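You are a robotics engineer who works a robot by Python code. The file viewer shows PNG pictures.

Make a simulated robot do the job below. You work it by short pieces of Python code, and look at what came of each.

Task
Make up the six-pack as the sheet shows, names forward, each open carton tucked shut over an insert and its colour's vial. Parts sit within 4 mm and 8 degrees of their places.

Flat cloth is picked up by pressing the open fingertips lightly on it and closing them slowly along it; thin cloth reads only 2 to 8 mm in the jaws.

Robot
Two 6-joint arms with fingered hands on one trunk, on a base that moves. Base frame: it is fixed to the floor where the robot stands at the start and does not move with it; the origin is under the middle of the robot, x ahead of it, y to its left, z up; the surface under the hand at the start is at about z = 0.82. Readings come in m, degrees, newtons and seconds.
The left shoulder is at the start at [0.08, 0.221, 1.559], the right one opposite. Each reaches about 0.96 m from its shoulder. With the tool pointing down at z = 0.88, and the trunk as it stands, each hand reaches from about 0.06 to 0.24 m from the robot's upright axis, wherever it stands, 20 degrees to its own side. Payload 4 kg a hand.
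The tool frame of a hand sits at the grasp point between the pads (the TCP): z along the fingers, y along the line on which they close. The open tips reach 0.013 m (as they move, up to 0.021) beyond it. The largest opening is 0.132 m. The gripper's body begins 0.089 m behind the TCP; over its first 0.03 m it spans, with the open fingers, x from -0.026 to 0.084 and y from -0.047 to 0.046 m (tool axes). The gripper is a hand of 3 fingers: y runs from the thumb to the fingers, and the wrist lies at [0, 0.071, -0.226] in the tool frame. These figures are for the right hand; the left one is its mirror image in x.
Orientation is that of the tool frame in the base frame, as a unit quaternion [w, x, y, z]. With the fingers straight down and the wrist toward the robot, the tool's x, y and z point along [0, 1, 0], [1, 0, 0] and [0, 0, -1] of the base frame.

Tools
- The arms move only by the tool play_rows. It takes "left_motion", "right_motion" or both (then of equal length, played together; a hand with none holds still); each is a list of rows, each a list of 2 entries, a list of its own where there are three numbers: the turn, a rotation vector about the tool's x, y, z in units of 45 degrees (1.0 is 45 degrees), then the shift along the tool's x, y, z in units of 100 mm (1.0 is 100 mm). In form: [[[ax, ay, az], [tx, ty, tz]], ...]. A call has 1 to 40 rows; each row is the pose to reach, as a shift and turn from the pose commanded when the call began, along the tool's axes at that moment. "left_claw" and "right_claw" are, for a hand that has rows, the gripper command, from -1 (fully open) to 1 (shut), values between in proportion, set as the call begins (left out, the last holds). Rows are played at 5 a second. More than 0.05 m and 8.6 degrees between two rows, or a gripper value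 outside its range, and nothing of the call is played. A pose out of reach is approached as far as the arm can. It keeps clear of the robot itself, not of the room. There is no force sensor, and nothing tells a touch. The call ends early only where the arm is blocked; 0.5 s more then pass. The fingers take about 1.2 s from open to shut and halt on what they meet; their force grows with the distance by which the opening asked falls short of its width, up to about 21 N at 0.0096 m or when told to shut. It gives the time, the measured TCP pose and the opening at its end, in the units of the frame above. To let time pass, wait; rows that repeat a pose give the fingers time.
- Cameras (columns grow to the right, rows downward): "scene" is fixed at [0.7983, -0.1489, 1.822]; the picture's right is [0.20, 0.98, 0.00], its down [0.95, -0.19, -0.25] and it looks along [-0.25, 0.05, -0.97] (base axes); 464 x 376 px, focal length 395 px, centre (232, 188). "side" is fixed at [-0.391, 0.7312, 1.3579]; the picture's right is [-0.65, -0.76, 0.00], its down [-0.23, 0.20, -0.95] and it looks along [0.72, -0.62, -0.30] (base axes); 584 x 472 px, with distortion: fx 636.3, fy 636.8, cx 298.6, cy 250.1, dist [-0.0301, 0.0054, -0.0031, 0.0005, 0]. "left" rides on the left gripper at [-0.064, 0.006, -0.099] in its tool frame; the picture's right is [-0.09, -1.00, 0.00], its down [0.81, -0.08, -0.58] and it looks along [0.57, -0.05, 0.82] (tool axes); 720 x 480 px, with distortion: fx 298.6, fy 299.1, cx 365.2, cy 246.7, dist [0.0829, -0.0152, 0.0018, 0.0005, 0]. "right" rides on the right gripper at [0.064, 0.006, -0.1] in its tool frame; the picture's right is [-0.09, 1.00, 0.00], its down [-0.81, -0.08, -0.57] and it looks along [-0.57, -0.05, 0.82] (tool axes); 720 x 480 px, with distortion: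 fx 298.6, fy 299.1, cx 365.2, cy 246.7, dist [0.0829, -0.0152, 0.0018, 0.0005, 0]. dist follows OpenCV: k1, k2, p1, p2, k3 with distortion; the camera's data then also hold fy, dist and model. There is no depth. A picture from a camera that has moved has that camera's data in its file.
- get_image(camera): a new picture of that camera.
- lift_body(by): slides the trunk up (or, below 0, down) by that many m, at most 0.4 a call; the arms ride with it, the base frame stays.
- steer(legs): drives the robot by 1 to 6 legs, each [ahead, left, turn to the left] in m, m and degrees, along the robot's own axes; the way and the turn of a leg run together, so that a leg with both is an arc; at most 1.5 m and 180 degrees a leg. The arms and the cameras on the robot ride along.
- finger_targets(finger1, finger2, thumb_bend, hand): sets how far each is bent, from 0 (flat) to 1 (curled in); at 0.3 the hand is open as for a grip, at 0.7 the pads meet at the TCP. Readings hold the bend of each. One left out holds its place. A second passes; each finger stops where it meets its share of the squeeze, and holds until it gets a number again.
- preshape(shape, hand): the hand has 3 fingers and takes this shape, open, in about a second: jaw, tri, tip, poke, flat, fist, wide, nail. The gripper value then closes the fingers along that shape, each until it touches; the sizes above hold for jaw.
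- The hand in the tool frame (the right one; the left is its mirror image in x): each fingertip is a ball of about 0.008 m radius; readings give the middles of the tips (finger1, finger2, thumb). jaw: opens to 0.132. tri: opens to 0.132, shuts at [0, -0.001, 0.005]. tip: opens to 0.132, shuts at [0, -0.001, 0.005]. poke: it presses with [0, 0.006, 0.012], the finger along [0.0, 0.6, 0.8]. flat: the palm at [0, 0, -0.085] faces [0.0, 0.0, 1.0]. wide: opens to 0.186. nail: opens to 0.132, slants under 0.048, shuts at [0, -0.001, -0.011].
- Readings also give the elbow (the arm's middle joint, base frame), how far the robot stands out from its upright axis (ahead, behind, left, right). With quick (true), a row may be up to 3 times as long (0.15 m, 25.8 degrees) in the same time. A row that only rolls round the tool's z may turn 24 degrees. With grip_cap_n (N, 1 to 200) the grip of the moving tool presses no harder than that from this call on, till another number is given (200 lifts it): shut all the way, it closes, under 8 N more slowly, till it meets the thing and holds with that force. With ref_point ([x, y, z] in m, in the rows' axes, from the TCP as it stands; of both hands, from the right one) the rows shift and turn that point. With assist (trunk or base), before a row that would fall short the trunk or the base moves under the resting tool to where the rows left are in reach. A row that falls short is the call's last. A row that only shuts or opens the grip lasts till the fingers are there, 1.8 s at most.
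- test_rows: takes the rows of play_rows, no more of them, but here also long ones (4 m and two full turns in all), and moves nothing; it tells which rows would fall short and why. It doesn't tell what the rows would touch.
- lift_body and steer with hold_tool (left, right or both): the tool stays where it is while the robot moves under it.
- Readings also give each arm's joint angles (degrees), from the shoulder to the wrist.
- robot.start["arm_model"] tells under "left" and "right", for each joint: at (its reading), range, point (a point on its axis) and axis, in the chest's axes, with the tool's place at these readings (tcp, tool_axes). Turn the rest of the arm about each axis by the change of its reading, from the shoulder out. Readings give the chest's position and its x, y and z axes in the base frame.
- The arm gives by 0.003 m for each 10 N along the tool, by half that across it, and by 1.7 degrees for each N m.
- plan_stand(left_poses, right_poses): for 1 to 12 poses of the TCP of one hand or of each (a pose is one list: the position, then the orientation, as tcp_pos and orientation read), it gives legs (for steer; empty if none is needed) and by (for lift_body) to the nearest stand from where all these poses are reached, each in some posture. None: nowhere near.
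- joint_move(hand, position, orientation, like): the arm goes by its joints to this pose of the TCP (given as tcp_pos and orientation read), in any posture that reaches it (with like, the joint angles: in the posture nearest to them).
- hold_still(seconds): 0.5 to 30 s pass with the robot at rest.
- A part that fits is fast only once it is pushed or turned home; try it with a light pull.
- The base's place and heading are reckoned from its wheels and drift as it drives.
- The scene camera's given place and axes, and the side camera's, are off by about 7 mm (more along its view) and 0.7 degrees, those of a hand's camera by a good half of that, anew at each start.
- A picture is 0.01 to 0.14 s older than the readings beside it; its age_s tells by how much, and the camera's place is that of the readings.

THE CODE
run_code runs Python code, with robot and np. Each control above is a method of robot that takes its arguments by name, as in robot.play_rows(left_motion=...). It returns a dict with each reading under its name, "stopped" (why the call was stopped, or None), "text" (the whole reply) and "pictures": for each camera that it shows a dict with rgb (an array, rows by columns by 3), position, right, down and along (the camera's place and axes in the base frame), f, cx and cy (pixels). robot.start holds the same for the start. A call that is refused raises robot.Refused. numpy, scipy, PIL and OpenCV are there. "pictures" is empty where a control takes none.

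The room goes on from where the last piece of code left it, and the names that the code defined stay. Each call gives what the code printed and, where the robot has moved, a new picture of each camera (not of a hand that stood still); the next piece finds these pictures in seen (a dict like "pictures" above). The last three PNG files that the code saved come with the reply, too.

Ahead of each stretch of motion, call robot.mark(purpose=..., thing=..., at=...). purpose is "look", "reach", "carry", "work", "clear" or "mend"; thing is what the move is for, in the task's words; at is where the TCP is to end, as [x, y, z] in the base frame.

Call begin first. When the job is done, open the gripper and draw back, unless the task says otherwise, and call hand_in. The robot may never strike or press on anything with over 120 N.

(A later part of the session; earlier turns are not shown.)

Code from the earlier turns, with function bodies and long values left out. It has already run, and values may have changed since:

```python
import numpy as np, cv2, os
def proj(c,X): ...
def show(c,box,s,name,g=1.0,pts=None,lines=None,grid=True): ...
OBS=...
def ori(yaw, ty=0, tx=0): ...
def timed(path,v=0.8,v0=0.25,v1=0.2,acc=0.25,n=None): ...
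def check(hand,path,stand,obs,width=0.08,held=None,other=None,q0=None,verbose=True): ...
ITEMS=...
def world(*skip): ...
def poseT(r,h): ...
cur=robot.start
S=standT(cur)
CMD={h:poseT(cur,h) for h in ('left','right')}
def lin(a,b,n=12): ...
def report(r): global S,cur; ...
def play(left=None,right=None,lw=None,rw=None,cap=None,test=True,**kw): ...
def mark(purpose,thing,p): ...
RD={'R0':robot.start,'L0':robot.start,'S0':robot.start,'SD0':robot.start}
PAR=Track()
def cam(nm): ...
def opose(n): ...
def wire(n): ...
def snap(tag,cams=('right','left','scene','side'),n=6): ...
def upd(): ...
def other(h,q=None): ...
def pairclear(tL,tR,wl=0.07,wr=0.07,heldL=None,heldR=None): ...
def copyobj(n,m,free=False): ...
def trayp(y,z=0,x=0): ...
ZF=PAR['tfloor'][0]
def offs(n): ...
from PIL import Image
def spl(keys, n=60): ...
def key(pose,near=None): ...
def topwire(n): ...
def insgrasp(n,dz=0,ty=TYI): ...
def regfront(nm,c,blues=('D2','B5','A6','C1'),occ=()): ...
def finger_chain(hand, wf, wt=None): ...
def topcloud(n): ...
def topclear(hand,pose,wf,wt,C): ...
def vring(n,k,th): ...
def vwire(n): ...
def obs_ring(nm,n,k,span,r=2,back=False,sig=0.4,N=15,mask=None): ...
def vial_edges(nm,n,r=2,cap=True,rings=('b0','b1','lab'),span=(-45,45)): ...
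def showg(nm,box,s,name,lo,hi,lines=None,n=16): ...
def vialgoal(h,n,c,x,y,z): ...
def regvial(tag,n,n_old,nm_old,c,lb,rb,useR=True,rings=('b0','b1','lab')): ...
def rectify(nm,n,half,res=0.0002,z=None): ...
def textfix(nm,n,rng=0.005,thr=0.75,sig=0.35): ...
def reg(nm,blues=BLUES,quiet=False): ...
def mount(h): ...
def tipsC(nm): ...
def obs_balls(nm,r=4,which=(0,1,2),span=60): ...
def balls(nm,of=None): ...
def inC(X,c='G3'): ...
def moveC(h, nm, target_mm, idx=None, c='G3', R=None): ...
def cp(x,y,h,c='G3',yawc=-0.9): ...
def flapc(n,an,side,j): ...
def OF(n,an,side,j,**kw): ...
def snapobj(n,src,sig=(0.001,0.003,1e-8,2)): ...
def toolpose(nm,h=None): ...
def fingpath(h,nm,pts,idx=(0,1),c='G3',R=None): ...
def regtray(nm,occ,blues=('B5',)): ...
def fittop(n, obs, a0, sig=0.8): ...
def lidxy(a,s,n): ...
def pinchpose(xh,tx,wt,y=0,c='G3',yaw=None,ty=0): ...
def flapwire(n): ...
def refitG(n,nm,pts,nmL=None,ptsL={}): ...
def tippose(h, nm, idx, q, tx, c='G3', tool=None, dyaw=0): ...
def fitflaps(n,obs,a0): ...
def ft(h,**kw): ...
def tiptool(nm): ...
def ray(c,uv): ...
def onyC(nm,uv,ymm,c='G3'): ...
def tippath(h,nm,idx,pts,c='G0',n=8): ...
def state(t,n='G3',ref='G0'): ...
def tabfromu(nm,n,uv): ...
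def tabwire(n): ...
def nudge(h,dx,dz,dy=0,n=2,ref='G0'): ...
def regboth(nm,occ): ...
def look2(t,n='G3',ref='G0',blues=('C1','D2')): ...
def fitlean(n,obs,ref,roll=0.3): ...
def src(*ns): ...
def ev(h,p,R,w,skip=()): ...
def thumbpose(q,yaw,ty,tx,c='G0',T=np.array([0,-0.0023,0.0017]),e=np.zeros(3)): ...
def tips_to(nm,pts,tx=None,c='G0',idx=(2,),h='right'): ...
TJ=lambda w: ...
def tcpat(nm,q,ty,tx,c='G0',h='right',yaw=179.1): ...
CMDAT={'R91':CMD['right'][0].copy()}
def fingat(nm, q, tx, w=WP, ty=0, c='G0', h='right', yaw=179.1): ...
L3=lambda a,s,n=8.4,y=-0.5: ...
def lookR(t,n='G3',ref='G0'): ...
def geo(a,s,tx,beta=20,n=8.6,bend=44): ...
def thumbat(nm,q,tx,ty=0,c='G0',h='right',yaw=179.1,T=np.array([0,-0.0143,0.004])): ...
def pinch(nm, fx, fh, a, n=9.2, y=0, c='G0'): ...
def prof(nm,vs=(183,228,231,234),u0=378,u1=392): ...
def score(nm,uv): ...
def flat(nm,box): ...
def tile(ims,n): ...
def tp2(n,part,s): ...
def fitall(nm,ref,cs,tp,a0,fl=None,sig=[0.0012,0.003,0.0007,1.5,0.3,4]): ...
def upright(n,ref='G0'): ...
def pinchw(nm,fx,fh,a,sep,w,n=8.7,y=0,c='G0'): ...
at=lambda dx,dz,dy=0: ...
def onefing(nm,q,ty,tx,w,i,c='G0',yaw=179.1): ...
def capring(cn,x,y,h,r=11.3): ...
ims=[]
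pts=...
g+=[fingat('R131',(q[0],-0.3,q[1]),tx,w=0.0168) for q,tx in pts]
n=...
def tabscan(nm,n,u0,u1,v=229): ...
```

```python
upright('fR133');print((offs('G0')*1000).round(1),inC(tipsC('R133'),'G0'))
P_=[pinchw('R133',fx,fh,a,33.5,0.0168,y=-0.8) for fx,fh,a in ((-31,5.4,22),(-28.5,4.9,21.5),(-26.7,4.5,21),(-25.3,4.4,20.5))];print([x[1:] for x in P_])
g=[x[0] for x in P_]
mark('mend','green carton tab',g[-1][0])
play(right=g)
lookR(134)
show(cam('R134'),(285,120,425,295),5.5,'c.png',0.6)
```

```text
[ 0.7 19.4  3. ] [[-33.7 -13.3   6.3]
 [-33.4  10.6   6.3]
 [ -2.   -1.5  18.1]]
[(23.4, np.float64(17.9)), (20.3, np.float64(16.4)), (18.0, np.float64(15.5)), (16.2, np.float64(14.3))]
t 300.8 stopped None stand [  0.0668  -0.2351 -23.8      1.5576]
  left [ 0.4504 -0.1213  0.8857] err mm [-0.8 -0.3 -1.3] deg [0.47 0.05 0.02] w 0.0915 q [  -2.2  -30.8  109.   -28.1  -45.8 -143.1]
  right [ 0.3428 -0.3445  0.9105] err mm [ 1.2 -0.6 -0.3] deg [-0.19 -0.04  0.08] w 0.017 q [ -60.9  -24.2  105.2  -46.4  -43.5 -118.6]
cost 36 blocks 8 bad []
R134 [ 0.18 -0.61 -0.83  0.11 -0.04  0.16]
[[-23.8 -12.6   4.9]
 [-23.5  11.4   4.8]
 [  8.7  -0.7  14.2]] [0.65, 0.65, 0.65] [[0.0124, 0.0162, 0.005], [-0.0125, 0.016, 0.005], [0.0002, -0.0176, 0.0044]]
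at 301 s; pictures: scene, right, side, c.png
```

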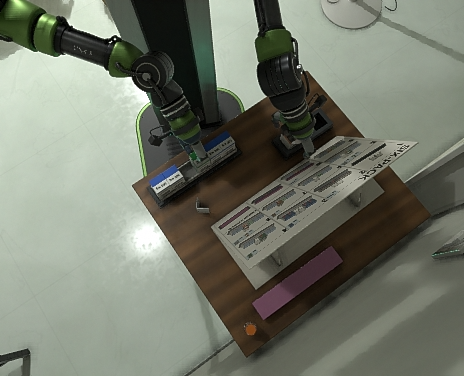

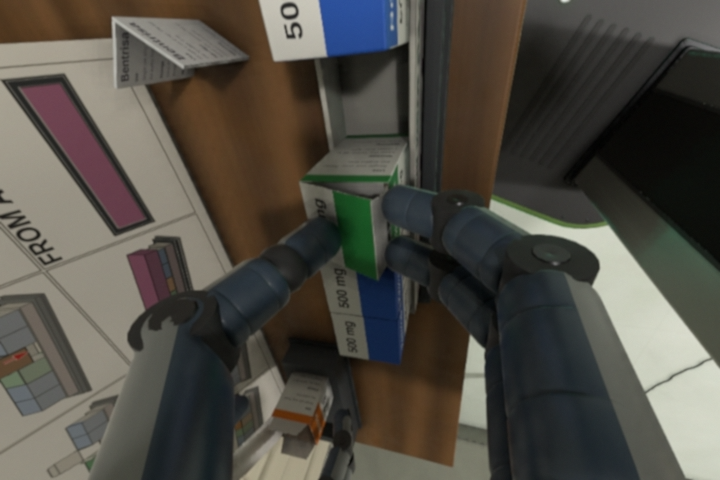

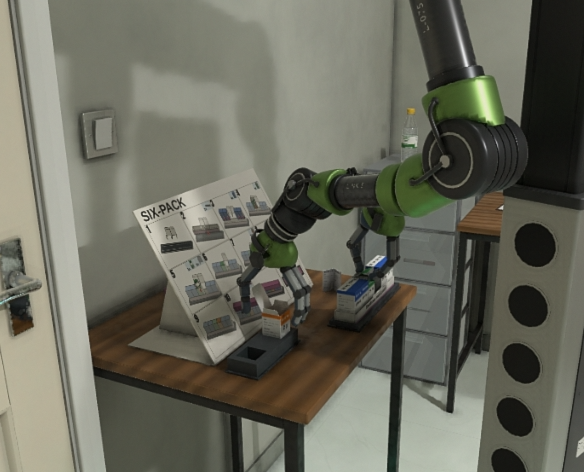

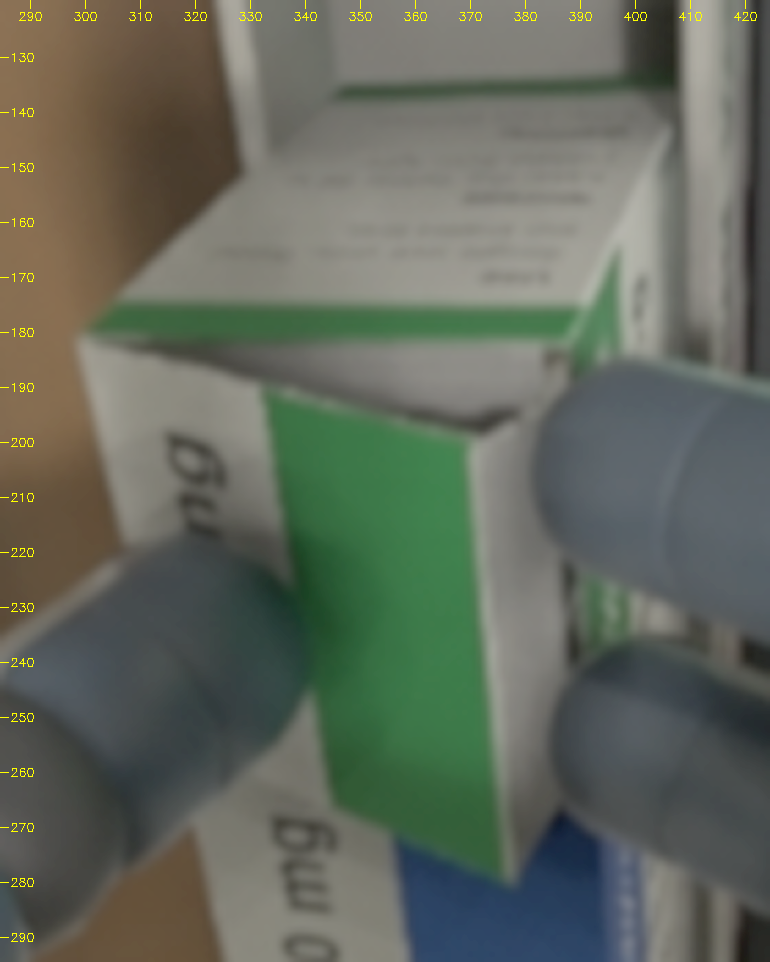

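```python
n=fitall('R134','G0',{(1,-1,1):(298.3,180.7),(-1,-1,1):(388,182),(1,-1,0):(345.5,135.3)},{('c',-1):(369.7,199.5),('c',1):(376.3,281)},[22,96])
tabscan('R134',n,380,396)
```

```text
cost 1 blocks 5 bad []
R134 angles [24. 96. 30. 30.] [ 0.7 30.  30.  30. ] lean 0.1 rim [ 0.9 -0.3 -0.1] tip [-18.8  -0.    4.5] balls [[-24.8, -12.4, 5.0], [-24.5, 11.6, 4.9], [7.8, -0.4, 14.3]]
[380, 381, 382, 383, 384, 385, 386, 387, 388, 389, 390, 391, 392, 393, 394, 395]
[81. 82. 83. 83. 84. 82. 72. 53. 44. 49. 53. 50. 44. 43. 54. 70.] [-1. -1. -2. -2. -2. -1. -1. -0.  1.  3.  9. 16. 22. 25. 23. 20.]
70 396.9 [-23.2  -0.    7.2]
80 393.7 [-21.7  -0.    5.9]
85 391.9 [-20.8  -0.    5.4]
90 390.0 [-19.9   0.    5. ]
95 387.9 [-19.    0.    4.6]
100 385.8 [-18.1  -0.    4.3]
105 383.7 [-17.1  -0.    4.1]
at 301 s; pictures: none, as the robot has not moved
```

```python
def edgeu(nm,v0,v1,u0,u1,ch):
    im=cam(nm)['rgb'].astype(float);f_={'g':im[...,1]-im[...,0],'l':im.mean(2),'r':im[...,0]}[ch];out=[]
    for v in range(v0,v1):
        d=np.abs(np.diff(f_[v,u0:u1]));i=d.argmax();w=d[max(0,i-2):i+3]**2;out.append(u0+0.5+(np.arange(max(0,i-2),max(0,i-2)+len(w))*w).sum()/w.sum())
    return np.mean(out)
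M={}
for nm in ('R106','R107','R108'):
    M[nm]=np.array([edgeu(nm,213,224,338,353,'r'),edgeu(nm,213,223,368,380,'r'),edgeu(nm,256,266,372,384,'r'),edgeu(nm,262,275,346,360,'r')]);print(nm,RD[nm]['time'],M[nm].round(2))
n='fR108';a0=PAR['a_'+n].copy()
def pred():
    o=[]
    for part,v in (('c',218),('t',218),('t',261),('c',268)):
        q=proj(cam('R108'),[tp2(n,part,-1)*(1-t)+tp2(n,part,1)*t for t in np.linspace(0,1,9)]);o.append(np.interp(v,q[:,1],q[:,0]))
    return np.array(o)
p0=pred();Jm=[]
for i in (0,1):
    PAR['a_'+n][i]+=1;Jm.append(pred()-p0);PAR['a_'+n][:]=a0
Jm=np.array(Jm).T;print(Jm.round(2))
for a_,b_ in (('R106','R107'),('R107','R108')): print(a_,b_,np.linalg.lstsq(Jm,M[b_]-M[a_],rcond=None)[:2])
```

```text
R106 223.5 [346.17 374.6  378.48 350.92]
R107 223.5 [345.98 374.45 378.37 351.31]
R108 249.8 [342.34 371.83 375.9  349.26]
[[-1.89  0.  ]
 [-1.46 -0.27]
 [-1.32 -0.24]
 [-1.69  0.  ]]
R106 R107 (array([-0.0459,  0.7668]), array([0.1736]))
R107 R108 (array([1.6079, 1.2278]), array([0.8041]))
at 301 s; pictures: none, as the robot has not moved
```

```python
pp_=nudge('right',-2.8,0.3,0,n=2)
mark('mend','green carton tab',pp_[-1][0])
play(right=pp_)
snap(135,('right',),n=16);regboth('R135',['G3']);CMDAT['R135']=CMD['right'][0].copy()
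for i in range(2): r=robot.hold_still(seconds=20)
report(r)
snap(136,('right',),n=16)
for nm in ('R135','R136'):
    im=cam(nm)['rgb'].astype(float);print(nm,RD[nm]['time'],im[226:235,360:388].mean((0,2)).round(0))
Image.fromarray(tile([show(cam(n),(350,170,400,285),9,None,0.6) for n in ('R135','R136')],2)).save('a.png')
d=cam('R136')['rgb'].astype(float)-cam('R135')['rgb'].astype(float)
Image.fromarray(cv2.resize(np.clip(128+d[160:300,280:420]*4,0,255).astype(np.uint8),None,fx=6,fy=6)).save('b.png')
```

```text
t 301.7 stopped None stand [  0.0668  -0.2351 -23.8      1.5576]
  left [ 0.4506 -0.1213  0.8857] err mm [-0.6 -0.3 -1.3] deg [0.47 0.05 0.02] w 0.0915 q [  -2.2  -30.8  109.   -28.1  -45.9 -143.1]
  right [ 0.3418 -0.345   0.9107] err mm [ 3.  -1.1 -0.4] deg [-0.22 -0.19  0.07] w 0.0167 q [ -61.2  -24.5  105.5  -46.7  -43.7 -118.2]
cost 32 blocks 8 bad []
R135 [-0.18 -0.55  0.34 -0.   -0.01  0.15]
t 341.7 stopped None stand [  0.0668  -0.2351 -23.8      1.5576]
  left [ 0.4506 -0.1213  0.8857] err mm [-0.6 -0.3 -1.3] deg [0.47 0.05 0.02] w 0.0915 q [  -2.2  -30.8  109.   -28.1  -45.8 -143.1]
  right [ 0.3417 -0.345   0.9106] err mm [ 2.9 -1.1 -0.5] deg [-0.22 -0.19  0.07] w 0.0167 q [ -61.2  -24.5  105.5  -46.7  -43.7 -118.2]
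R135 301.7 [ 45.  45.  46.  46.  46.  46.  46.  47.  55.  81. 106. 103.  94.  91.  88.  85.  83.  83.  82.  82.  82.  82.  79.  67.  49.  37.  40.  47.]
R136 341.7 [43. 44. 44. 44. 44. 45. 45. 45. 47. 62. 87. 99. 94. 87. 85. 82. 81. 81. 81. 81. 81. 82. 81. 75. 58. 41. 36. 41.]
at 342 s; pictures: scene, side, a.png, b.png
```

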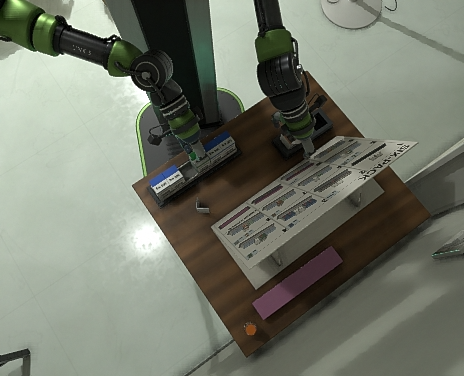

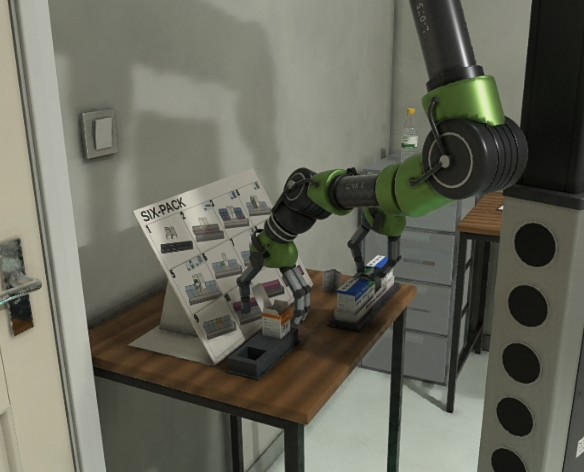

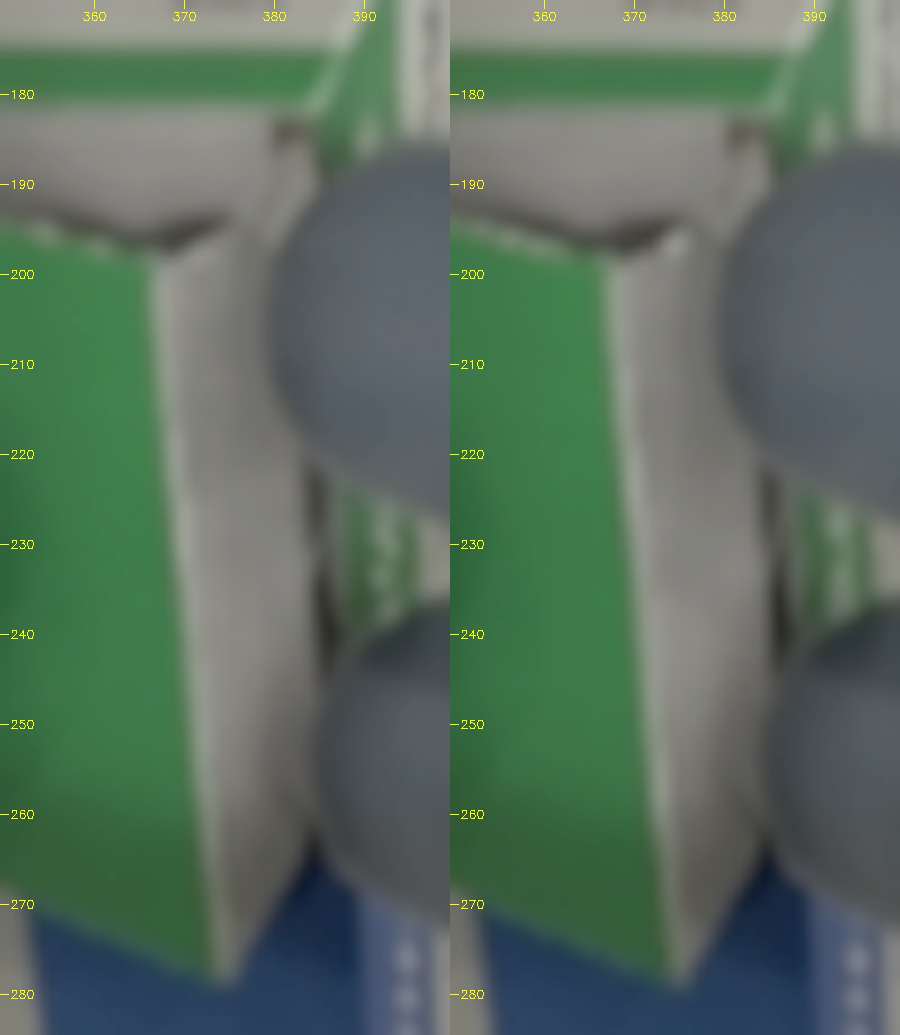

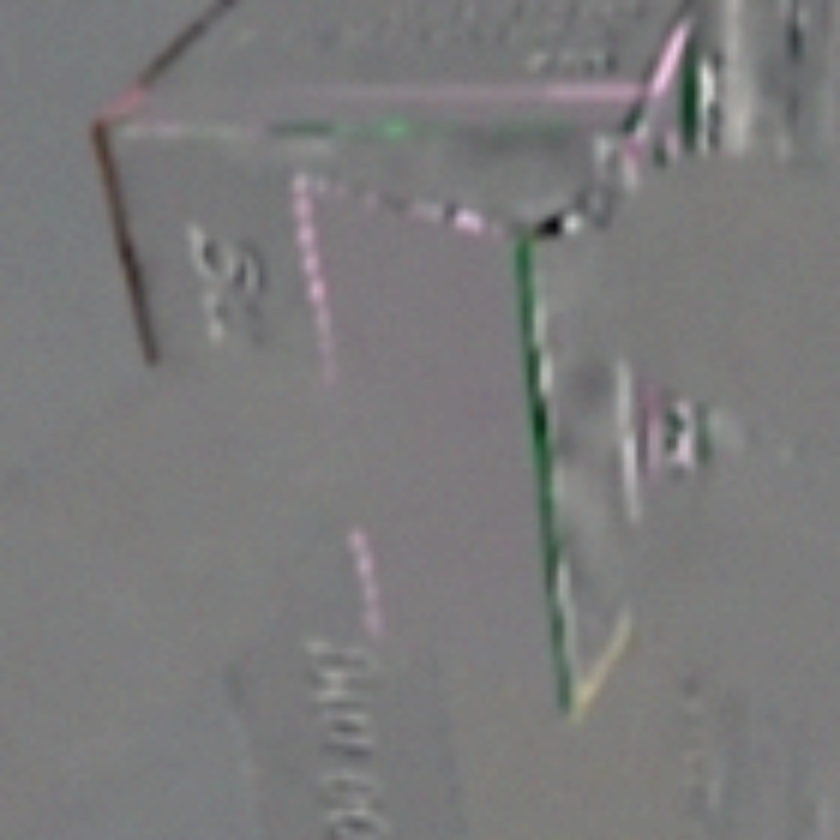

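```python
upright('fR134');PAR['o_G0'][0]-=0.0005;print(inC(tipsC('R135'),'G0'))
TT=tiptool('R135')[2]
qs=[((4,13.3),14),((0,12.3),13),((-4,11.3),12),((-8,10.6),12),((-11,9.8),12),((-12,8.2),12),((-12,6.6),12)]
g=[thumbat('R135',(q[0],-0.3,q[1]),tx,T=TT) for q,tx in qs]
mark('work','green carton lid',g[-1][0])
play(right=g,cap=20)
lookR(137)
pp_=nudge('right',0,7.5,0,n=3)
mark('clear','green carton lid',pp_[-1][0])
play(right=pp_)
lookR(138)
Image.fromarray(tile([show(cam(n),(245,120,385,290),6,None,0.6) for n in ('R137','R138')],2)).save('c.png')
```

```text
[[-26.4 -12.8   5.8]
 [-26.1  11.2   5.7]
 [  6.2  -0.8  15. ]]
t 343.4 stopped None stand [  0.0669  -0.2352 -23.8      1.5577]
  left [ 0.4504 -0.1214  0.8856] err mm [-0.8 -0.5 -1.4] deg [0.47 0.05 0.02] w 0.0915 q [  -2.2  -30.8  108.9  -28.1  -45.8 -143.1]
  right [ 0.3211 -0.3446  0.9064] err mm [ 0.5 -1.5  3.1] deg [ 0.17 -0.55 -0.01] w 0.0174 q [ -63.4  -25.8  106.3  -45.7  -45.6 -117.1]
cost 25 blocks 7 bad []
R137 [-0.7   0.15 -0.12  0.04 -0.01  0.1 ]
[[-45.2 -11.8   1.8]
 [-44.9  12.2   1.7]
 [-10.2   0.   10.3]] [0.66, 0.65, 0.64] [[0.0124, 0.0162, 0.005], [-0.0125, 0.016, 0.005], [0.0002, -0.0197, 0.0037]]
t 344.5 stopped None stand [  0.0668  -0.2351 -23.8      1.5575]
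  left [ 0.4505 -0.1213  0.8858] err mm [-0.7 -0.4 -1.2] deg [0.47 0.05 0.02] w 0.0915 q [  -2.2  -30.8  109.   -28.1  -45.9 -143.1]
  right [ 0.321  -0.3453  0.9092] err mm [ 0.4 -2.1 -1.6] deg [ 0.1  -0.04  0.14] w 0.0163 q [ -63.2  -26.   107.2  -44.4  -46.2 -118.6]
cost 70 blocks 6 bad [(('R138', ('C1', 'txt', 1)), array([ 1.6, -6.5]))]
R138 [-0.51  1.08 -0.42 -0.01  0.01  0.17]
[[-47.5 -12.2   7.2]
 [-47.2  11.8   7.2]
 [-16.7  -0.3  14.6]] [0.66, 0.65, 0.65] [[0.0124, 0.0162, 0.005], [-0.0125, 0.016, 0.005], [-0.0004, -0.0154, 0.0041]]
at 345 s; pictures: scene, right, side, c.png
```

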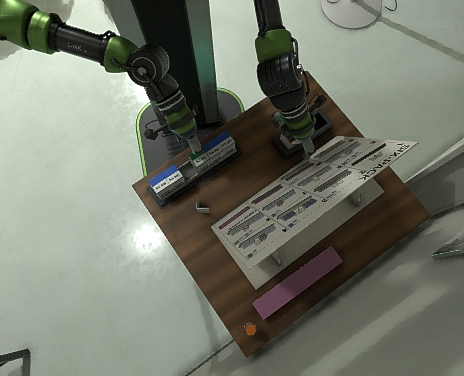

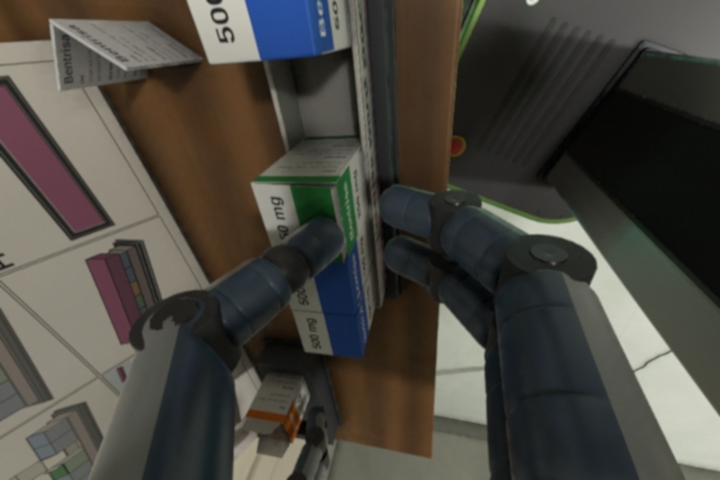

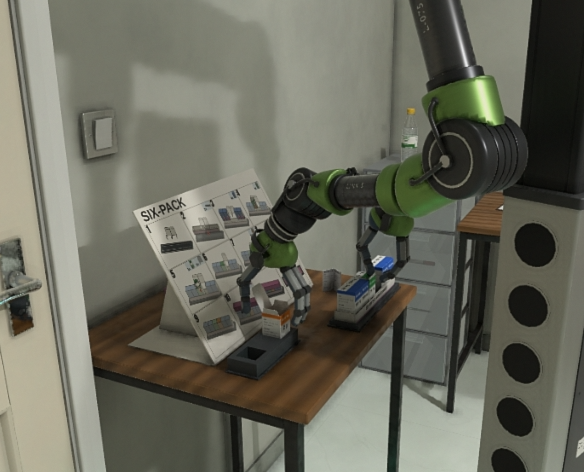

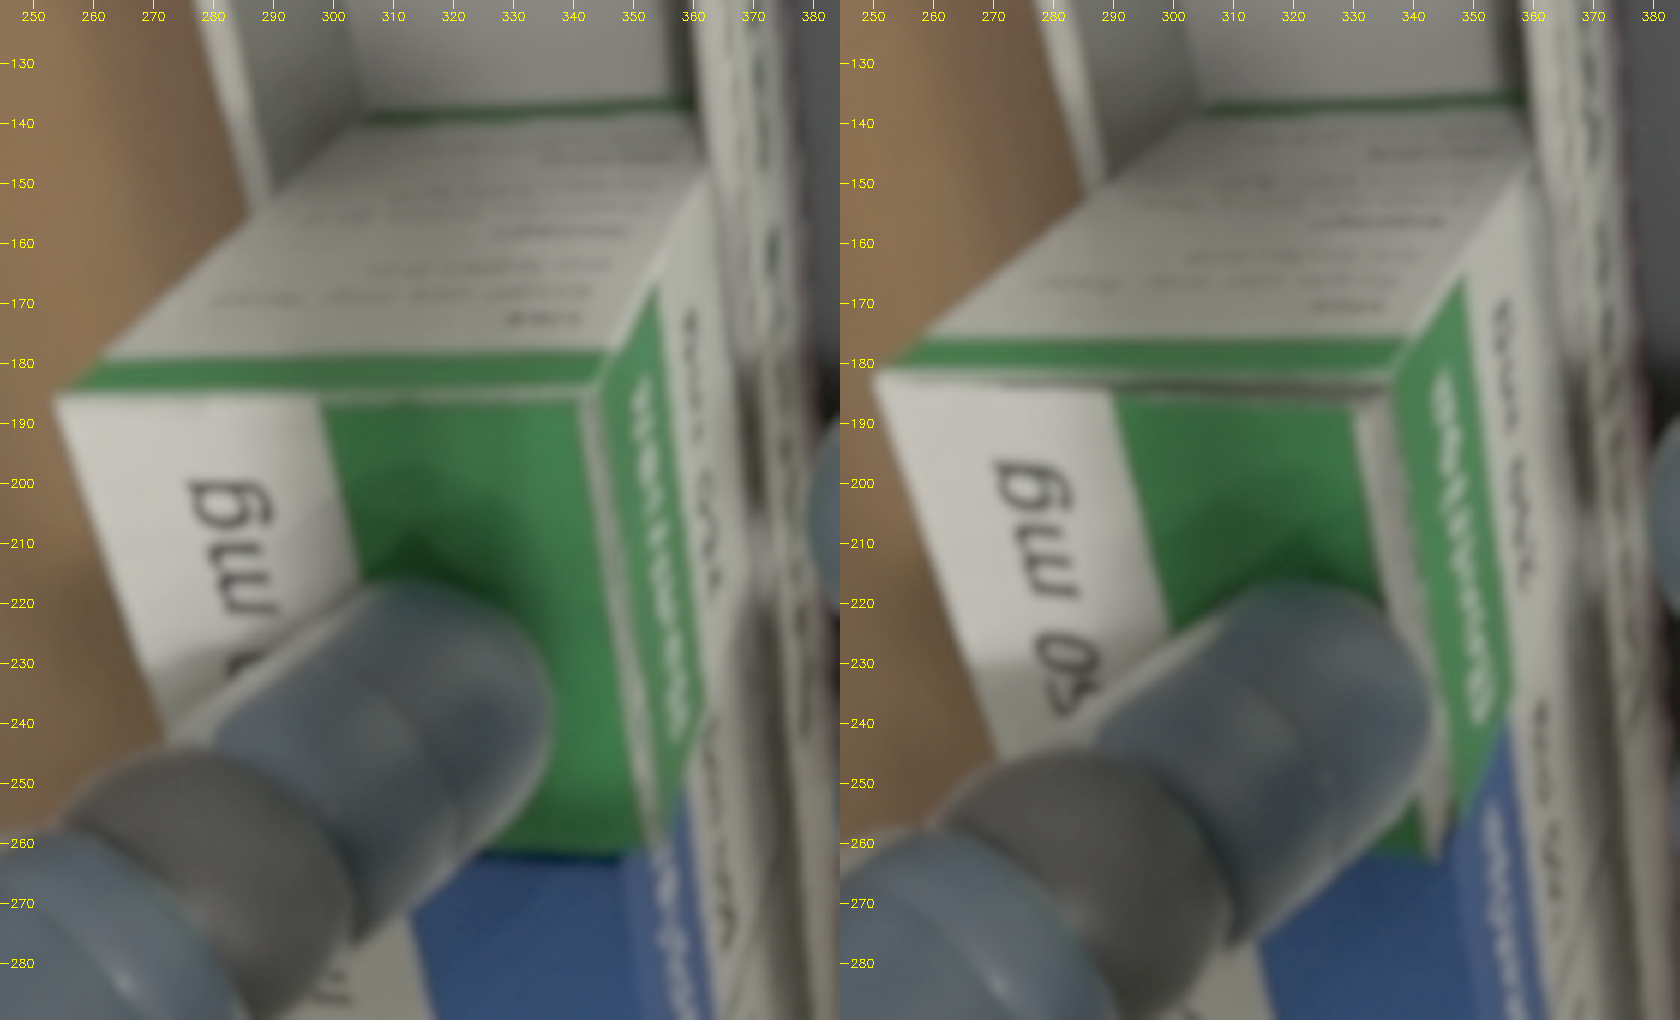

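```python
def strip(nm,us,v0,v1):
    im=cam(nm)['rgb'].astype(float)[...,0];o=[]
    for u in us:
        pr=im[v0:v1,u-1:u+2].mean(1);i=pr.argmax();a=pr[max(0,i-4):i-2].mean();b=pr[i+3:i+5].mean()
        base=np.interp(np.arange(len(pr)),[i-1,i+1],[a,b]);w=np.clip(pr-base,0,None)[i-3:i+4]
        o.append((u,round(float(w.sum()),0),round(float(pr[i]),0),round(v0+i-3+float((w*np.arange(7)).sum()/w.sum()),1)))
    print(nm,o)
strip('R137',range(302,340,5),180,192);strip('R124',range(327,365,5),180,192);strip('R110',range(296,333,5),185,197);strip('R104',range(334,375,5),180,192)
Image.fromarray(tile([show(cam('R137'),(250,176,350,194),16,None,0.7),show(cam('R124'),(274,176,374,194),16,None,0.7),show(cam('R110'),(246,180,346,198),16,None,0.7),show(cam('R104'),(280,175,380,193),16,None,0.7)],1)).save('a.png')
print([inC(cam(n)['position'],'G0') for n in ('R137','R124','R110')])
```

```text
R137 [(302, 81.0, 50.0, np.float64(185.9)), (307, 75.0, 47.0, np.float64(185.9)), (312, 58.0, 42.0, np.float64(185.5)), (317, 83.0, 51.0, np.float64(185.4)), (322, 84.0, 53.0, np.float64(185.3)), (327, 105.0, 60.0, np.float64(185.3)), (332, 121.0, 69.0, np.float64(185.2)), (337, 122.0, 70.0, np.float64(185.0))]
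R124 [(327, 173.0, 91.0, np.float64(186.0)), (332, 153.0, 83.0, np.float64(185.9)), (337, 139.0, 77.0, np.float64(185.7)), (342, 141.0, 81.0, np.float64(185.3)), (347, 164.0, 89.0, np.float64(185.2)), (352, 180.0, 95.0, np.float64(185.0)), (357, 159.0, 87.0, np.float64(184.9)), (362, 158.0, 84.0, np.float64(184.7))]
R110 [(296, 130.0, 76.0, np.float64(189.1)), (301, 105.0, 64.0, np.float64(189.3)), (306, 120.0, 67.0, np.float64(189.8)), (311, 123.0, 68.0, np.float64(190.0)), (316, 92.0, 54.0, np.float64(190.0)), (321, 71.0, 45.0, np.float64(190.1)), (326, 64.0, 42.0, np.float64(190.3)), (331, 79.0, 47.0, np.float64(190.8))]
Traceback (most recent call last):
  File "code304", line 8, in <module>
    strip('R137',range(302,340,5),180,192);strip('R124',range(327,365,5),180,192);strip('R110',range(296,333,5),185,197);strip('R104',range(334,375,5),180,192)
                                                                                                                         ~~~~~^^^^^^^^^^^^^^^^^^^^^^^^^^^^^^^^^
  File "code304", line 6, in strip
    o.append((u,round(float(w.sum()),0),round(float(pr[i]),0),round(v0+i-3+float((w*np.arange(7)).sum()/w.sum()),1)))
                                                                                  ~^~~~~~~~~~~~~
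ValueError: operands could not be broadcast together with shapes (0,) (7,)
at 345 s; pictures: none, as the robot has not moved
```

```python
Image.fromarray(tile([show(cam('R137'),(250,176,350,194),16,None,0.7),show(cam('R124'),(274,176,374,194),16,None,0.7),show(cam('R110'),(246,180,346,198),16,None,0.7),show(cam('R138'),(246,174,346,192),16,None,0.7)],1)).save('a.png')
print([inC(cam(n)['position'],'G0') for n in ('R137','R124','R110')])
def gedge(nm,u,v0,v1):
    im=cam(nm)['rgb'].astype(float);g_=(im[v0:v1,u-1:u+2,1]/np.maximum(im[v0:v1,u-1:u+2,0],1)).mean(1);return g_.round(2)
for u in (303,320,336): print(u,gedge('R137',u,180,191))
```

```text
[array([-58.1, -64.8, 103.9]), array([-36.7, -66.1, 107.2]), array([-62.9, -66.1,  98.3])]
303 [1.87 2.15 2.19 2.06 1.71 1.44 1.43 1.65 2.12 2.61 2.81]
320 [2.05 2.29 2.32 2.06 1.6  1.38 1.44 1.76 2.26 2.54 2.69]
336 [2.26 2.42 2.31 1.85 1.43 1.31 1.45 1.88 2.42 2.72 2.79]
at 345 s; pictures: a.png
```

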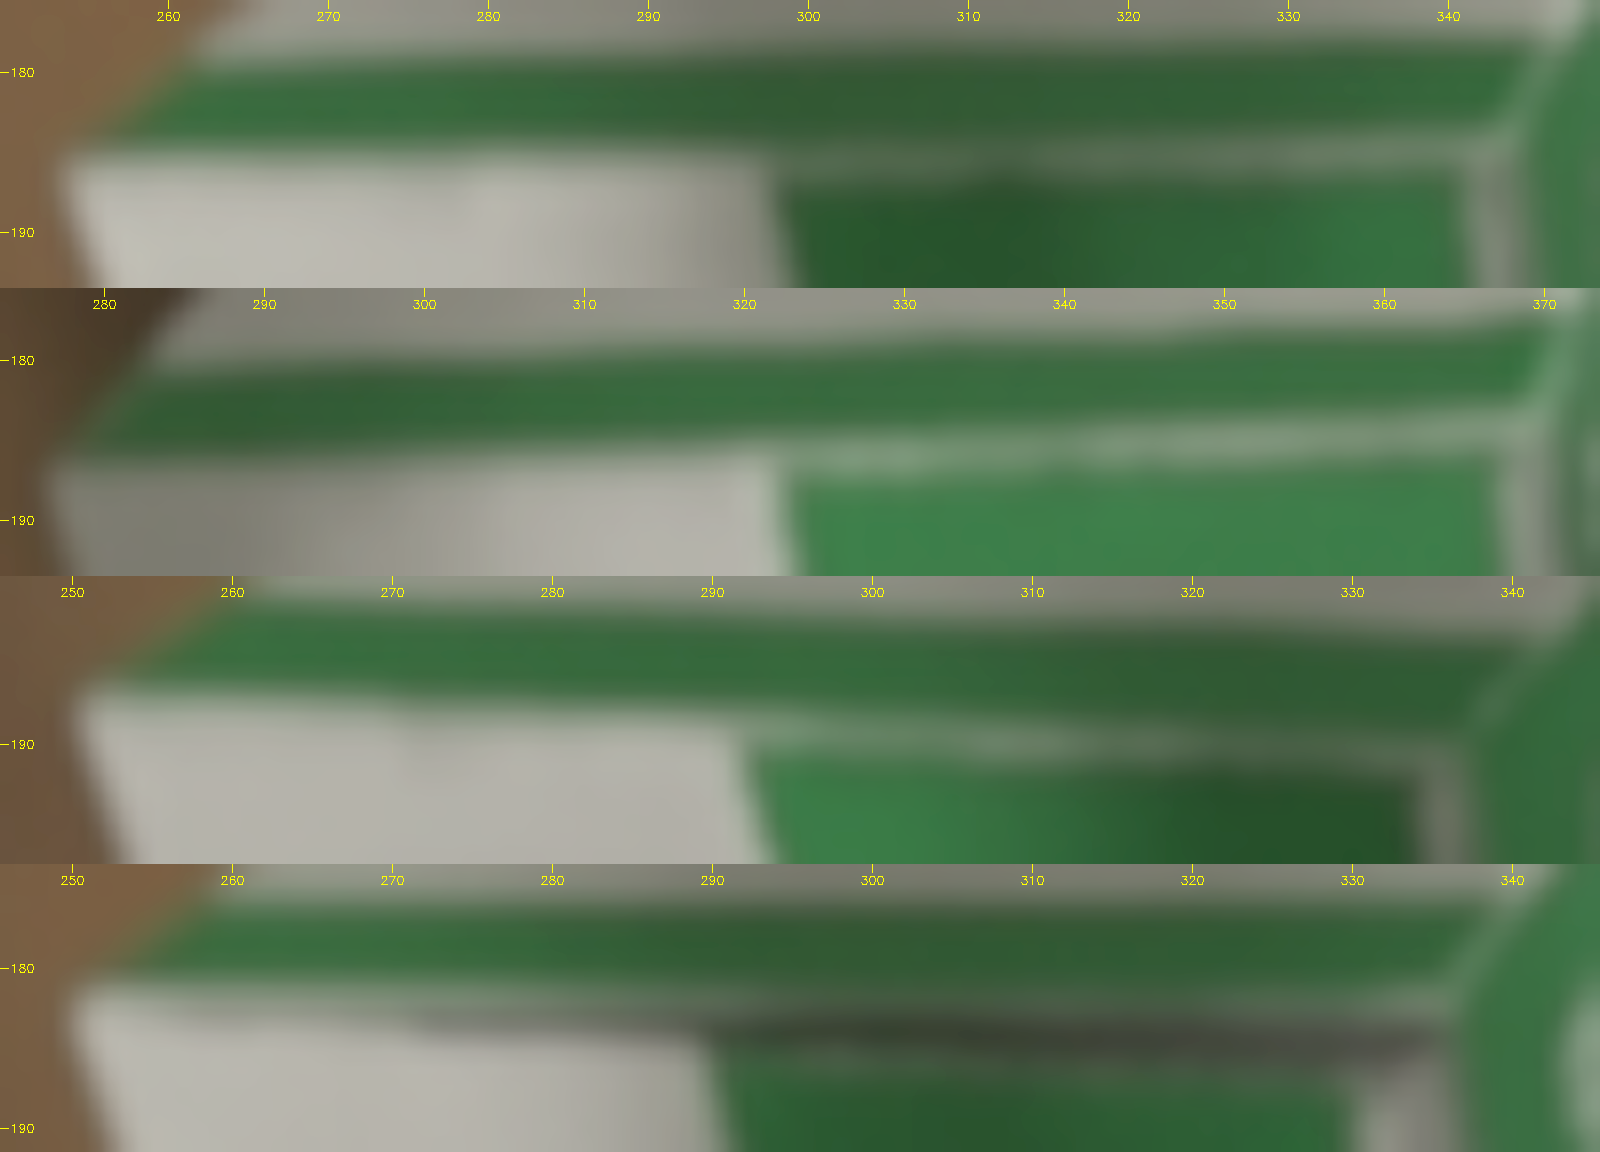

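```python
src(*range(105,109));print({k:(np.round(v[0],3).tolist(),np.round(v[1],3).tolist()) for k,v in ITEMS.items()});print(list(OBS))
```

```text
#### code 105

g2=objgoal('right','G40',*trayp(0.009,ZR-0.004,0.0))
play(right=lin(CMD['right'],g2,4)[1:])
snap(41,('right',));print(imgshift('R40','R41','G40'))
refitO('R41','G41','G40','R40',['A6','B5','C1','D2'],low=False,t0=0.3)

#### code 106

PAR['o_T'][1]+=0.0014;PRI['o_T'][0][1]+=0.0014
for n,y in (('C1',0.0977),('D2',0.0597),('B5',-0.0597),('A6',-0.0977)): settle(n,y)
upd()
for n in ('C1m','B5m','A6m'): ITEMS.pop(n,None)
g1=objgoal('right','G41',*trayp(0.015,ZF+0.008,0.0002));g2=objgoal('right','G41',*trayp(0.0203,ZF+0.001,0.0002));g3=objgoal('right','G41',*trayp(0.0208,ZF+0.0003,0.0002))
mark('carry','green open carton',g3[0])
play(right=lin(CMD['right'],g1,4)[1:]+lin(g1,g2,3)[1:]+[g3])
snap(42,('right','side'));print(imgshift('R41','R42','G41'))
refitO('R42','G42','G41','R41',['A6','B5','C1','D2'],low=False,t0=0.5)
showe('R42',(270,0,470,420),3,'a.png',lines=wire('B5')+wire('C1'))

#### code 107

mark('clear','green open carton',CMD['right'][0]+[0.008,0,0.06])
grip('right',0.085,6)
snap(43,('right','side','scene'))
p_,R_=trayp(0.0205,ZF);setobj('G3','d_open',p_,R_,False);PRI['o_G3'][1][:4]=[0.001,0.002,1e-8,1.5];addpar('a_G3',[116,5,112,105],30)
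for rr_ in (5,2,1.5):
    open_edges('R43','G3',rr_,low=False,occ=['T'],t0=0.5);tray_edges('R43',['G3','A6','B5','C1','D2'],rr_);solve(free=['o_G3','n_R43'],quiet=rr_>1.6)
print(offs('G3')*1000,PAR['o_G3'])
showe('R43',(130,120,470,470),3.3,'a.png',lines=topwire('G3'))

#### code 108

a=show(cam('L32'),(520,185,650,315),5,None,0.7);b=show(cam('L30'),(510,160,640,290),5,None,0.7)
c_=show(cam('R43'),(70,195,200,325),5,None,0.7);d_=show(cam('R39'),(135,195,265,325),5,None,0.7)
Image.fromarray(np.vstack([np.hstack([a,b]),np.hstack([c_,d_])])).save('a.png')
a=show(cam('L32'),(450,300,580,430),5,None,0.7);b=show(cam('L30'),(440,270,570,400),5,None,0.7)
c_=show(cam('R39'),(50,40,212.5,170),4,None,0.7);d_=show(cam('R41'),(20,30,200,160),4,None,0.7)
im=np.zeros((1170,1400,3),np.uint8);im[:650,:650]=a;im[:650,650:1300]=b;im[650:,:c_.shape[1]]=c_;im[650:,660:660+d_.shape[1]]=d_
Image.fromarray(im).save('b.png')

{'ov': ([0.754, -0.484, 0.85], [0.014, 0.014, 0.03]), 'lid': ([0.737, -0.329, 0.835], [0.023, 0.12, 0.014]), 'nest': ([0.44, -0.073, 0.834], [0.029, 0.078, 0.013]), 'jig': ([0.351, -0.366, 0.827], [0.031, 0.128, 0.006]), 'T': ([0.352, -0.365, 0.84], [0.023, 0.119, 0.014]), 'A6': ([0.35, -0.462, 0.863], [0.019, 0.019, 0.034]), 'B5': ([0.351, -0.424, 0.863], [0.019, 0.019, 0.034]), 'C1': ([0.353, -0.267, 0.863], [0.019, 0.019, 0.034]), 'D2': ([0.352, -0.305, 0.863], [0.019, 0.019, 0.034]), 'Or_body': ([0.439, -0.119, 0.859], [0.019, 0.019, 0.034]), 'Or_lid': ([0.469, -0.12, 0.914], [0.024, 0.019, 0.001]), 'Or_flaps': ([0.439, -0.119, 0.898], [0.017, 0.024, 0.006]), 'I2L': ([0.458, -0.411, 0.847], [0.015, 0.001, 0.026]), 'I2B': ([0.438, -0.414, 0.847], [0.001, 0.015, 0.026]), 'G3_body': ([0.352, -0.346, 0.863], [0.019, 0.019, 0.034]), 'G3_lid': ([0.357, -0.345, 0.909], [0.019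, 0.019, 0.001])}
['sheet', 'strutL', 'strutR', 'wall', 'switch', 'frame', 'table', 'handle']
at 345 s; pictures: none, as the robot has not moved
```

```python
PAR['a_G3'][:]=[48,99,17,17];copyobj('G3','G0')
p_,R_=opose('G3');ITEMS['G3_lid']=(p_+R_@[0.003,0,0.0668+0.014],np.array([0.017,0.019,0.014]),R_)
LS=[(trayp(-0.0203,ZF+0.0533+dz)[0],ori(179.1,-5)) for dz in (0.101,0.07,0.03,0)]
for g in LS: print(g[0].round(3),ev('left',*g,0.036,('G3_lid','G3_body','B5','T','Or_body','Or_lid','Or_flaps')))
gI=insgrasp('I2',ty=-7);print(np.round(key(gI),3),ev('right',*gI,0.02))
for P_ in ((0.46,-0.52,0.89),(0.47,-0.55,0.89),(0.44,-0.56,0.89),(0.44,-0.6,0.89)):
    for yaw,ty,tx in ((-36,-7,0),(-20,-7,-10),(20,-7,-15),(90,-7,-10)):
        g=(np.array(P_),ori(yaw,ty,tx));n_,q=ev('right',*g,0.02)
        if q is not None: print(P_,yaw,pairclear(LS,[g],0.036,0.02).min(),n_,q)
```

```text
[ 0.351 -0.385  0.983] ({}, array([ -58.,   -6.,  107.,  -40.,  -96., -107.]))
[ 0.351 -0.385  0.952] ({}, array([ -58.,   -7.,  102.,  -40.,  -92., -104.]))
[ 0.351 -0.385  0.912] ({}, array([ -58.,   -6.,   95.,  -40.,  -87., -100.]))
[ 0.351 -0.385  0.882] ({}, array([-58.,  -5.,  89., -40., -83., -97.]))
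[  0.458  -0.411   0.871 -36.476  -7.     -0.   ] ({'sheet': (0.019, 13), 'I2L': (0.009, 24), 'I2B': (0.005, 24)}, array([ -28.,   19.,   57.,   22., -110.,   45.]))
(0.46, -0.52, 0.89) -36 -0.003 {} [ -16.   18.   61.   14. -117.   32.]
(0.46, -0.52, 0.89) -20 -0.004 {} [ -19.   11.   73.    2. -114.   18.]
(0.46, -0.52, 0.89) 20 -0.007 {} [ -21.    4.   81.  -16. -106.  -23.]
(0.46, -0.52, 0.89) 90 0.001 {} [-21.   0.  86. -30. -79. -87.]
(0.47, -0.55, 0.89) -36 -0.0 {} [ -12.   21.   56.   12. -117.   29.]
(0.47, -0.55, 0.89) -20 0.004 {} [ -16.   13.   70.    0. -114.   14.]
(0.47, -0.55, 0.89) 20 0.006 {} [ -17.    6.   79.  -17. -105.  -27.]
(0.47, -0.55, 0.89) 90 0.011 {} [-17.   2.  84. -29. -77. -91.]
(0.44, -0.56, 0.89) -36 0.014 {} [ -10.   16.   64.   11. -120.   27.]
(0.44, -0.56, 0.89) -20 0.015 {} [ -14.    9.   76.   -1. -115.   12.]
(0.44, -0.56, 0.89) 20 0.016 {} [ -15.    2.   84.  -18. -105.  -29.]
(0.44, -0.56, 0.89) 90 0.025 {} [-14.  -2.  89. -29. -76. -93.]
(0.44, -0.6, 0.89) -36 0.021 {} [  -6.   18.   61.    7. -119.   22.]
(0.44, -0.6, 0.89) -20 0.03 {} [  -9.   10.   74.   -4. -115.    6.]
(0.44, -0.6, 0.89) 20 0.034 {} [  -9.    3.   83.  -20. -103.  -34.]
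(0.44, -0.6, 0.89) 90 0.04 {} [ -8.  -1.  87. -28. -73. -99.]
at 345 s; pictures: none, as the robot has not moved
```

```python
import inspect
snap(139,('left','right','scene','side'))
print(opose('Or')[0],PAR['o_Or'],opose('fL82')[0],PAR['o_fL82'])
print(poseT(cur,'left')[0],cur['left_fingertips'],cur['left_width'])
show(cam('L139'),(180,60,560,420),3,'a.png',0.7,lines=wire('Or')+topwire('Or'))
```

```text
[ 0.4394 -0.1189  0.8249] [ 0.4394 -0.1189  0.004  -1.297   0.      0.    ] [ 0.44   -0.1179  0.8255] [ 0.44   -0.1179  0.0046 -1.0246 -0.2182  0.0476]
[ 0.4505 -0.1213  0.8858] [[-0.0124, 0.0544, 0.0046], [0.0121, 0.0534, 0.0057], [0.0001, -0.0552, 0.0044]] 0.0915
at 345 s; pictures: a.png
```

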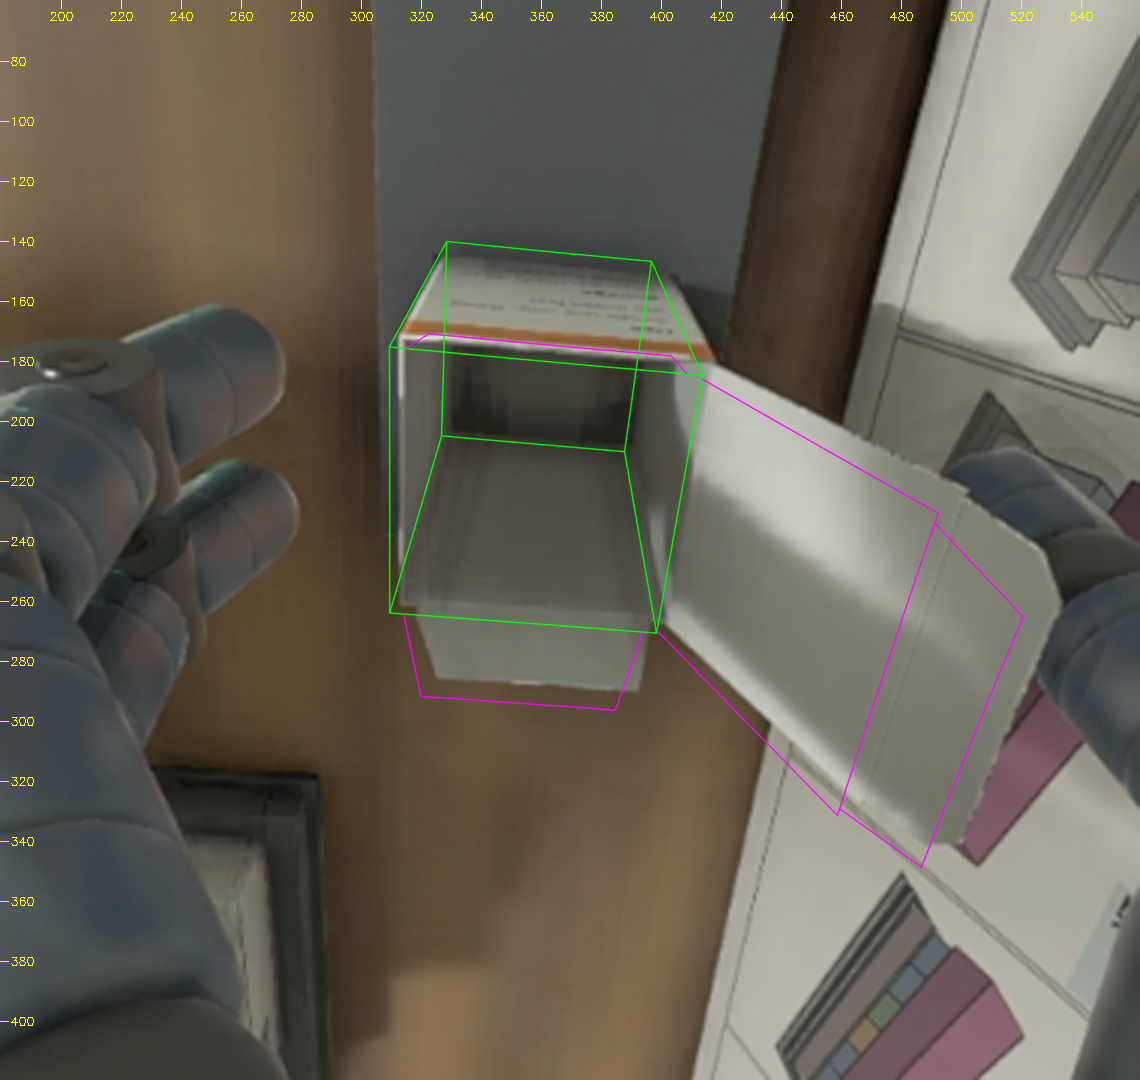

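```python
pL=poseT(cur,'left')[0]
pg=opose('fL82')[0]+[0,0,0.0668-0.0135]
gL=(CMD['left'][0]+(pg-pL),ori(179.0,-5))
print(gL[0])
k0=key(CMD['right'],180)
ex=[key(thumbat('R138',q,tx),180) for q,tx in (((-8,0,24),12),((1,0,33),11),((5,-3,52),8))]
wait=[0.40,-0.55,0.925,138,-12,0]
pathR=spl([k0]+ex+[[0.36,-0.42,0.965,168,-4,3],[0.39,-0.51,0.95,147,-10,0],wait])
print(np.round([k0]+ex,3))
check('right',pathR,S,world('G3_lid','G3_body'),0.02,other=other('right'))
tR=timed(pathR,v=0.7,v0=0.1,v1=0.2);print(len(tR))
for p,R in tR: print(np.round(key((p,R),180),3))
```

```text
[ 0.4407 -0.1175  0.88  ]
[[  0.321  -0.343   0.911 179.1    -0.     12.   ]
 [  0.33   -0.343   0.92  179.1     0.     12.   ]
 [  0.339  -0.343   0.93  179.1    -0.     11.   ]
 [  0.343  -0.346   0.949 179.1    -0.      8.   ]]
right len 6.1 qmin [ -64.  -27.  106.  -44.  -55. -150.] qmax [  -9.  -17.  118.  -11.  -47. -118.] near {'D2': (0.016, 0, 24)}
11
[  0.329  -0.343   0.919 179.1    -0.     12.   ]
[  0.341  -0.344   0.938 179.1    -0.      9.907]
[  0.349  -0.365   0.958 176.916  -0.823   5.693]
[  0.355  -0.399   0.964 171.686  -2.733   3.915]
[  0.363  -0.43    0.965 166.054  -4.625   2.542]
[  0.371  -0.456   0.962 160.303  -6.374   1.397]
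[  0.38   -0.479   0.958 154.479  -8.037   0.525]
[  0.388  -0.503   0.952 148.687  -9.579   0.037]
[  0.394  -0.524   0.944 143.881 -10.741   0.   ]
[  0.398  -0.54    0.933 140.316 -11.529   0.   ]
[  0.4    -0.55    0.925 138.    -12.      0.   ]
at 345 s; pictures: none, as the robot has not moved
```

```python
tR=timed(pathR,v=0.7,v0=0.06,v1=0.2,acc=0.09);print(len(tR))
tL=timed(lin(CMD['left'],gL),v=0.1,v0=0.05,v1=0.05)
print(pairclear(tL,tR,0.08,0.02))
mark('reach','orange open carton',gL[0])
play(left=tL,right=tR,lw=0.07)
snap(140,('left','right','scene','side'))
show(cam('L140'),(180,60,560,420),3,'a.png',0.7,lines=wire('fL82'))
show(cam('R140'),(0,0,720,480),2,'b.png',0.7,lines=wire('G0')+wire('B5'))
```

```text
16
[0.139 0.134 0.125 0.121 0.131 0.154 0.183 0.209 0.231 0.249 0.261 0.272 0.282 0.29  0.297 0.302]
t 348.2 stopped None stand [  0.0668  -0.2351 -23.8      1.5576]
  left [ 0.4408 -0.1168  0.8791] err mm [ 0.1  0.7 -0.9] deg [ 0.47  0.05 -0.28] w 0.0696 q [  -2.7  -32.   108.5  -29.3  -44.7 -141.3]
  right [ 0.4013 -0.5507  0.9238] err mm [ 1.3 -0.7 -1.2] deg [0.15 0.08 0.36] w 0.0167 q [  -9.4  -15.6  104.9  -11.3  -49.2 -144.2]
at 348 s; pictures: scene, right, left, side, a.png, b.png
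```

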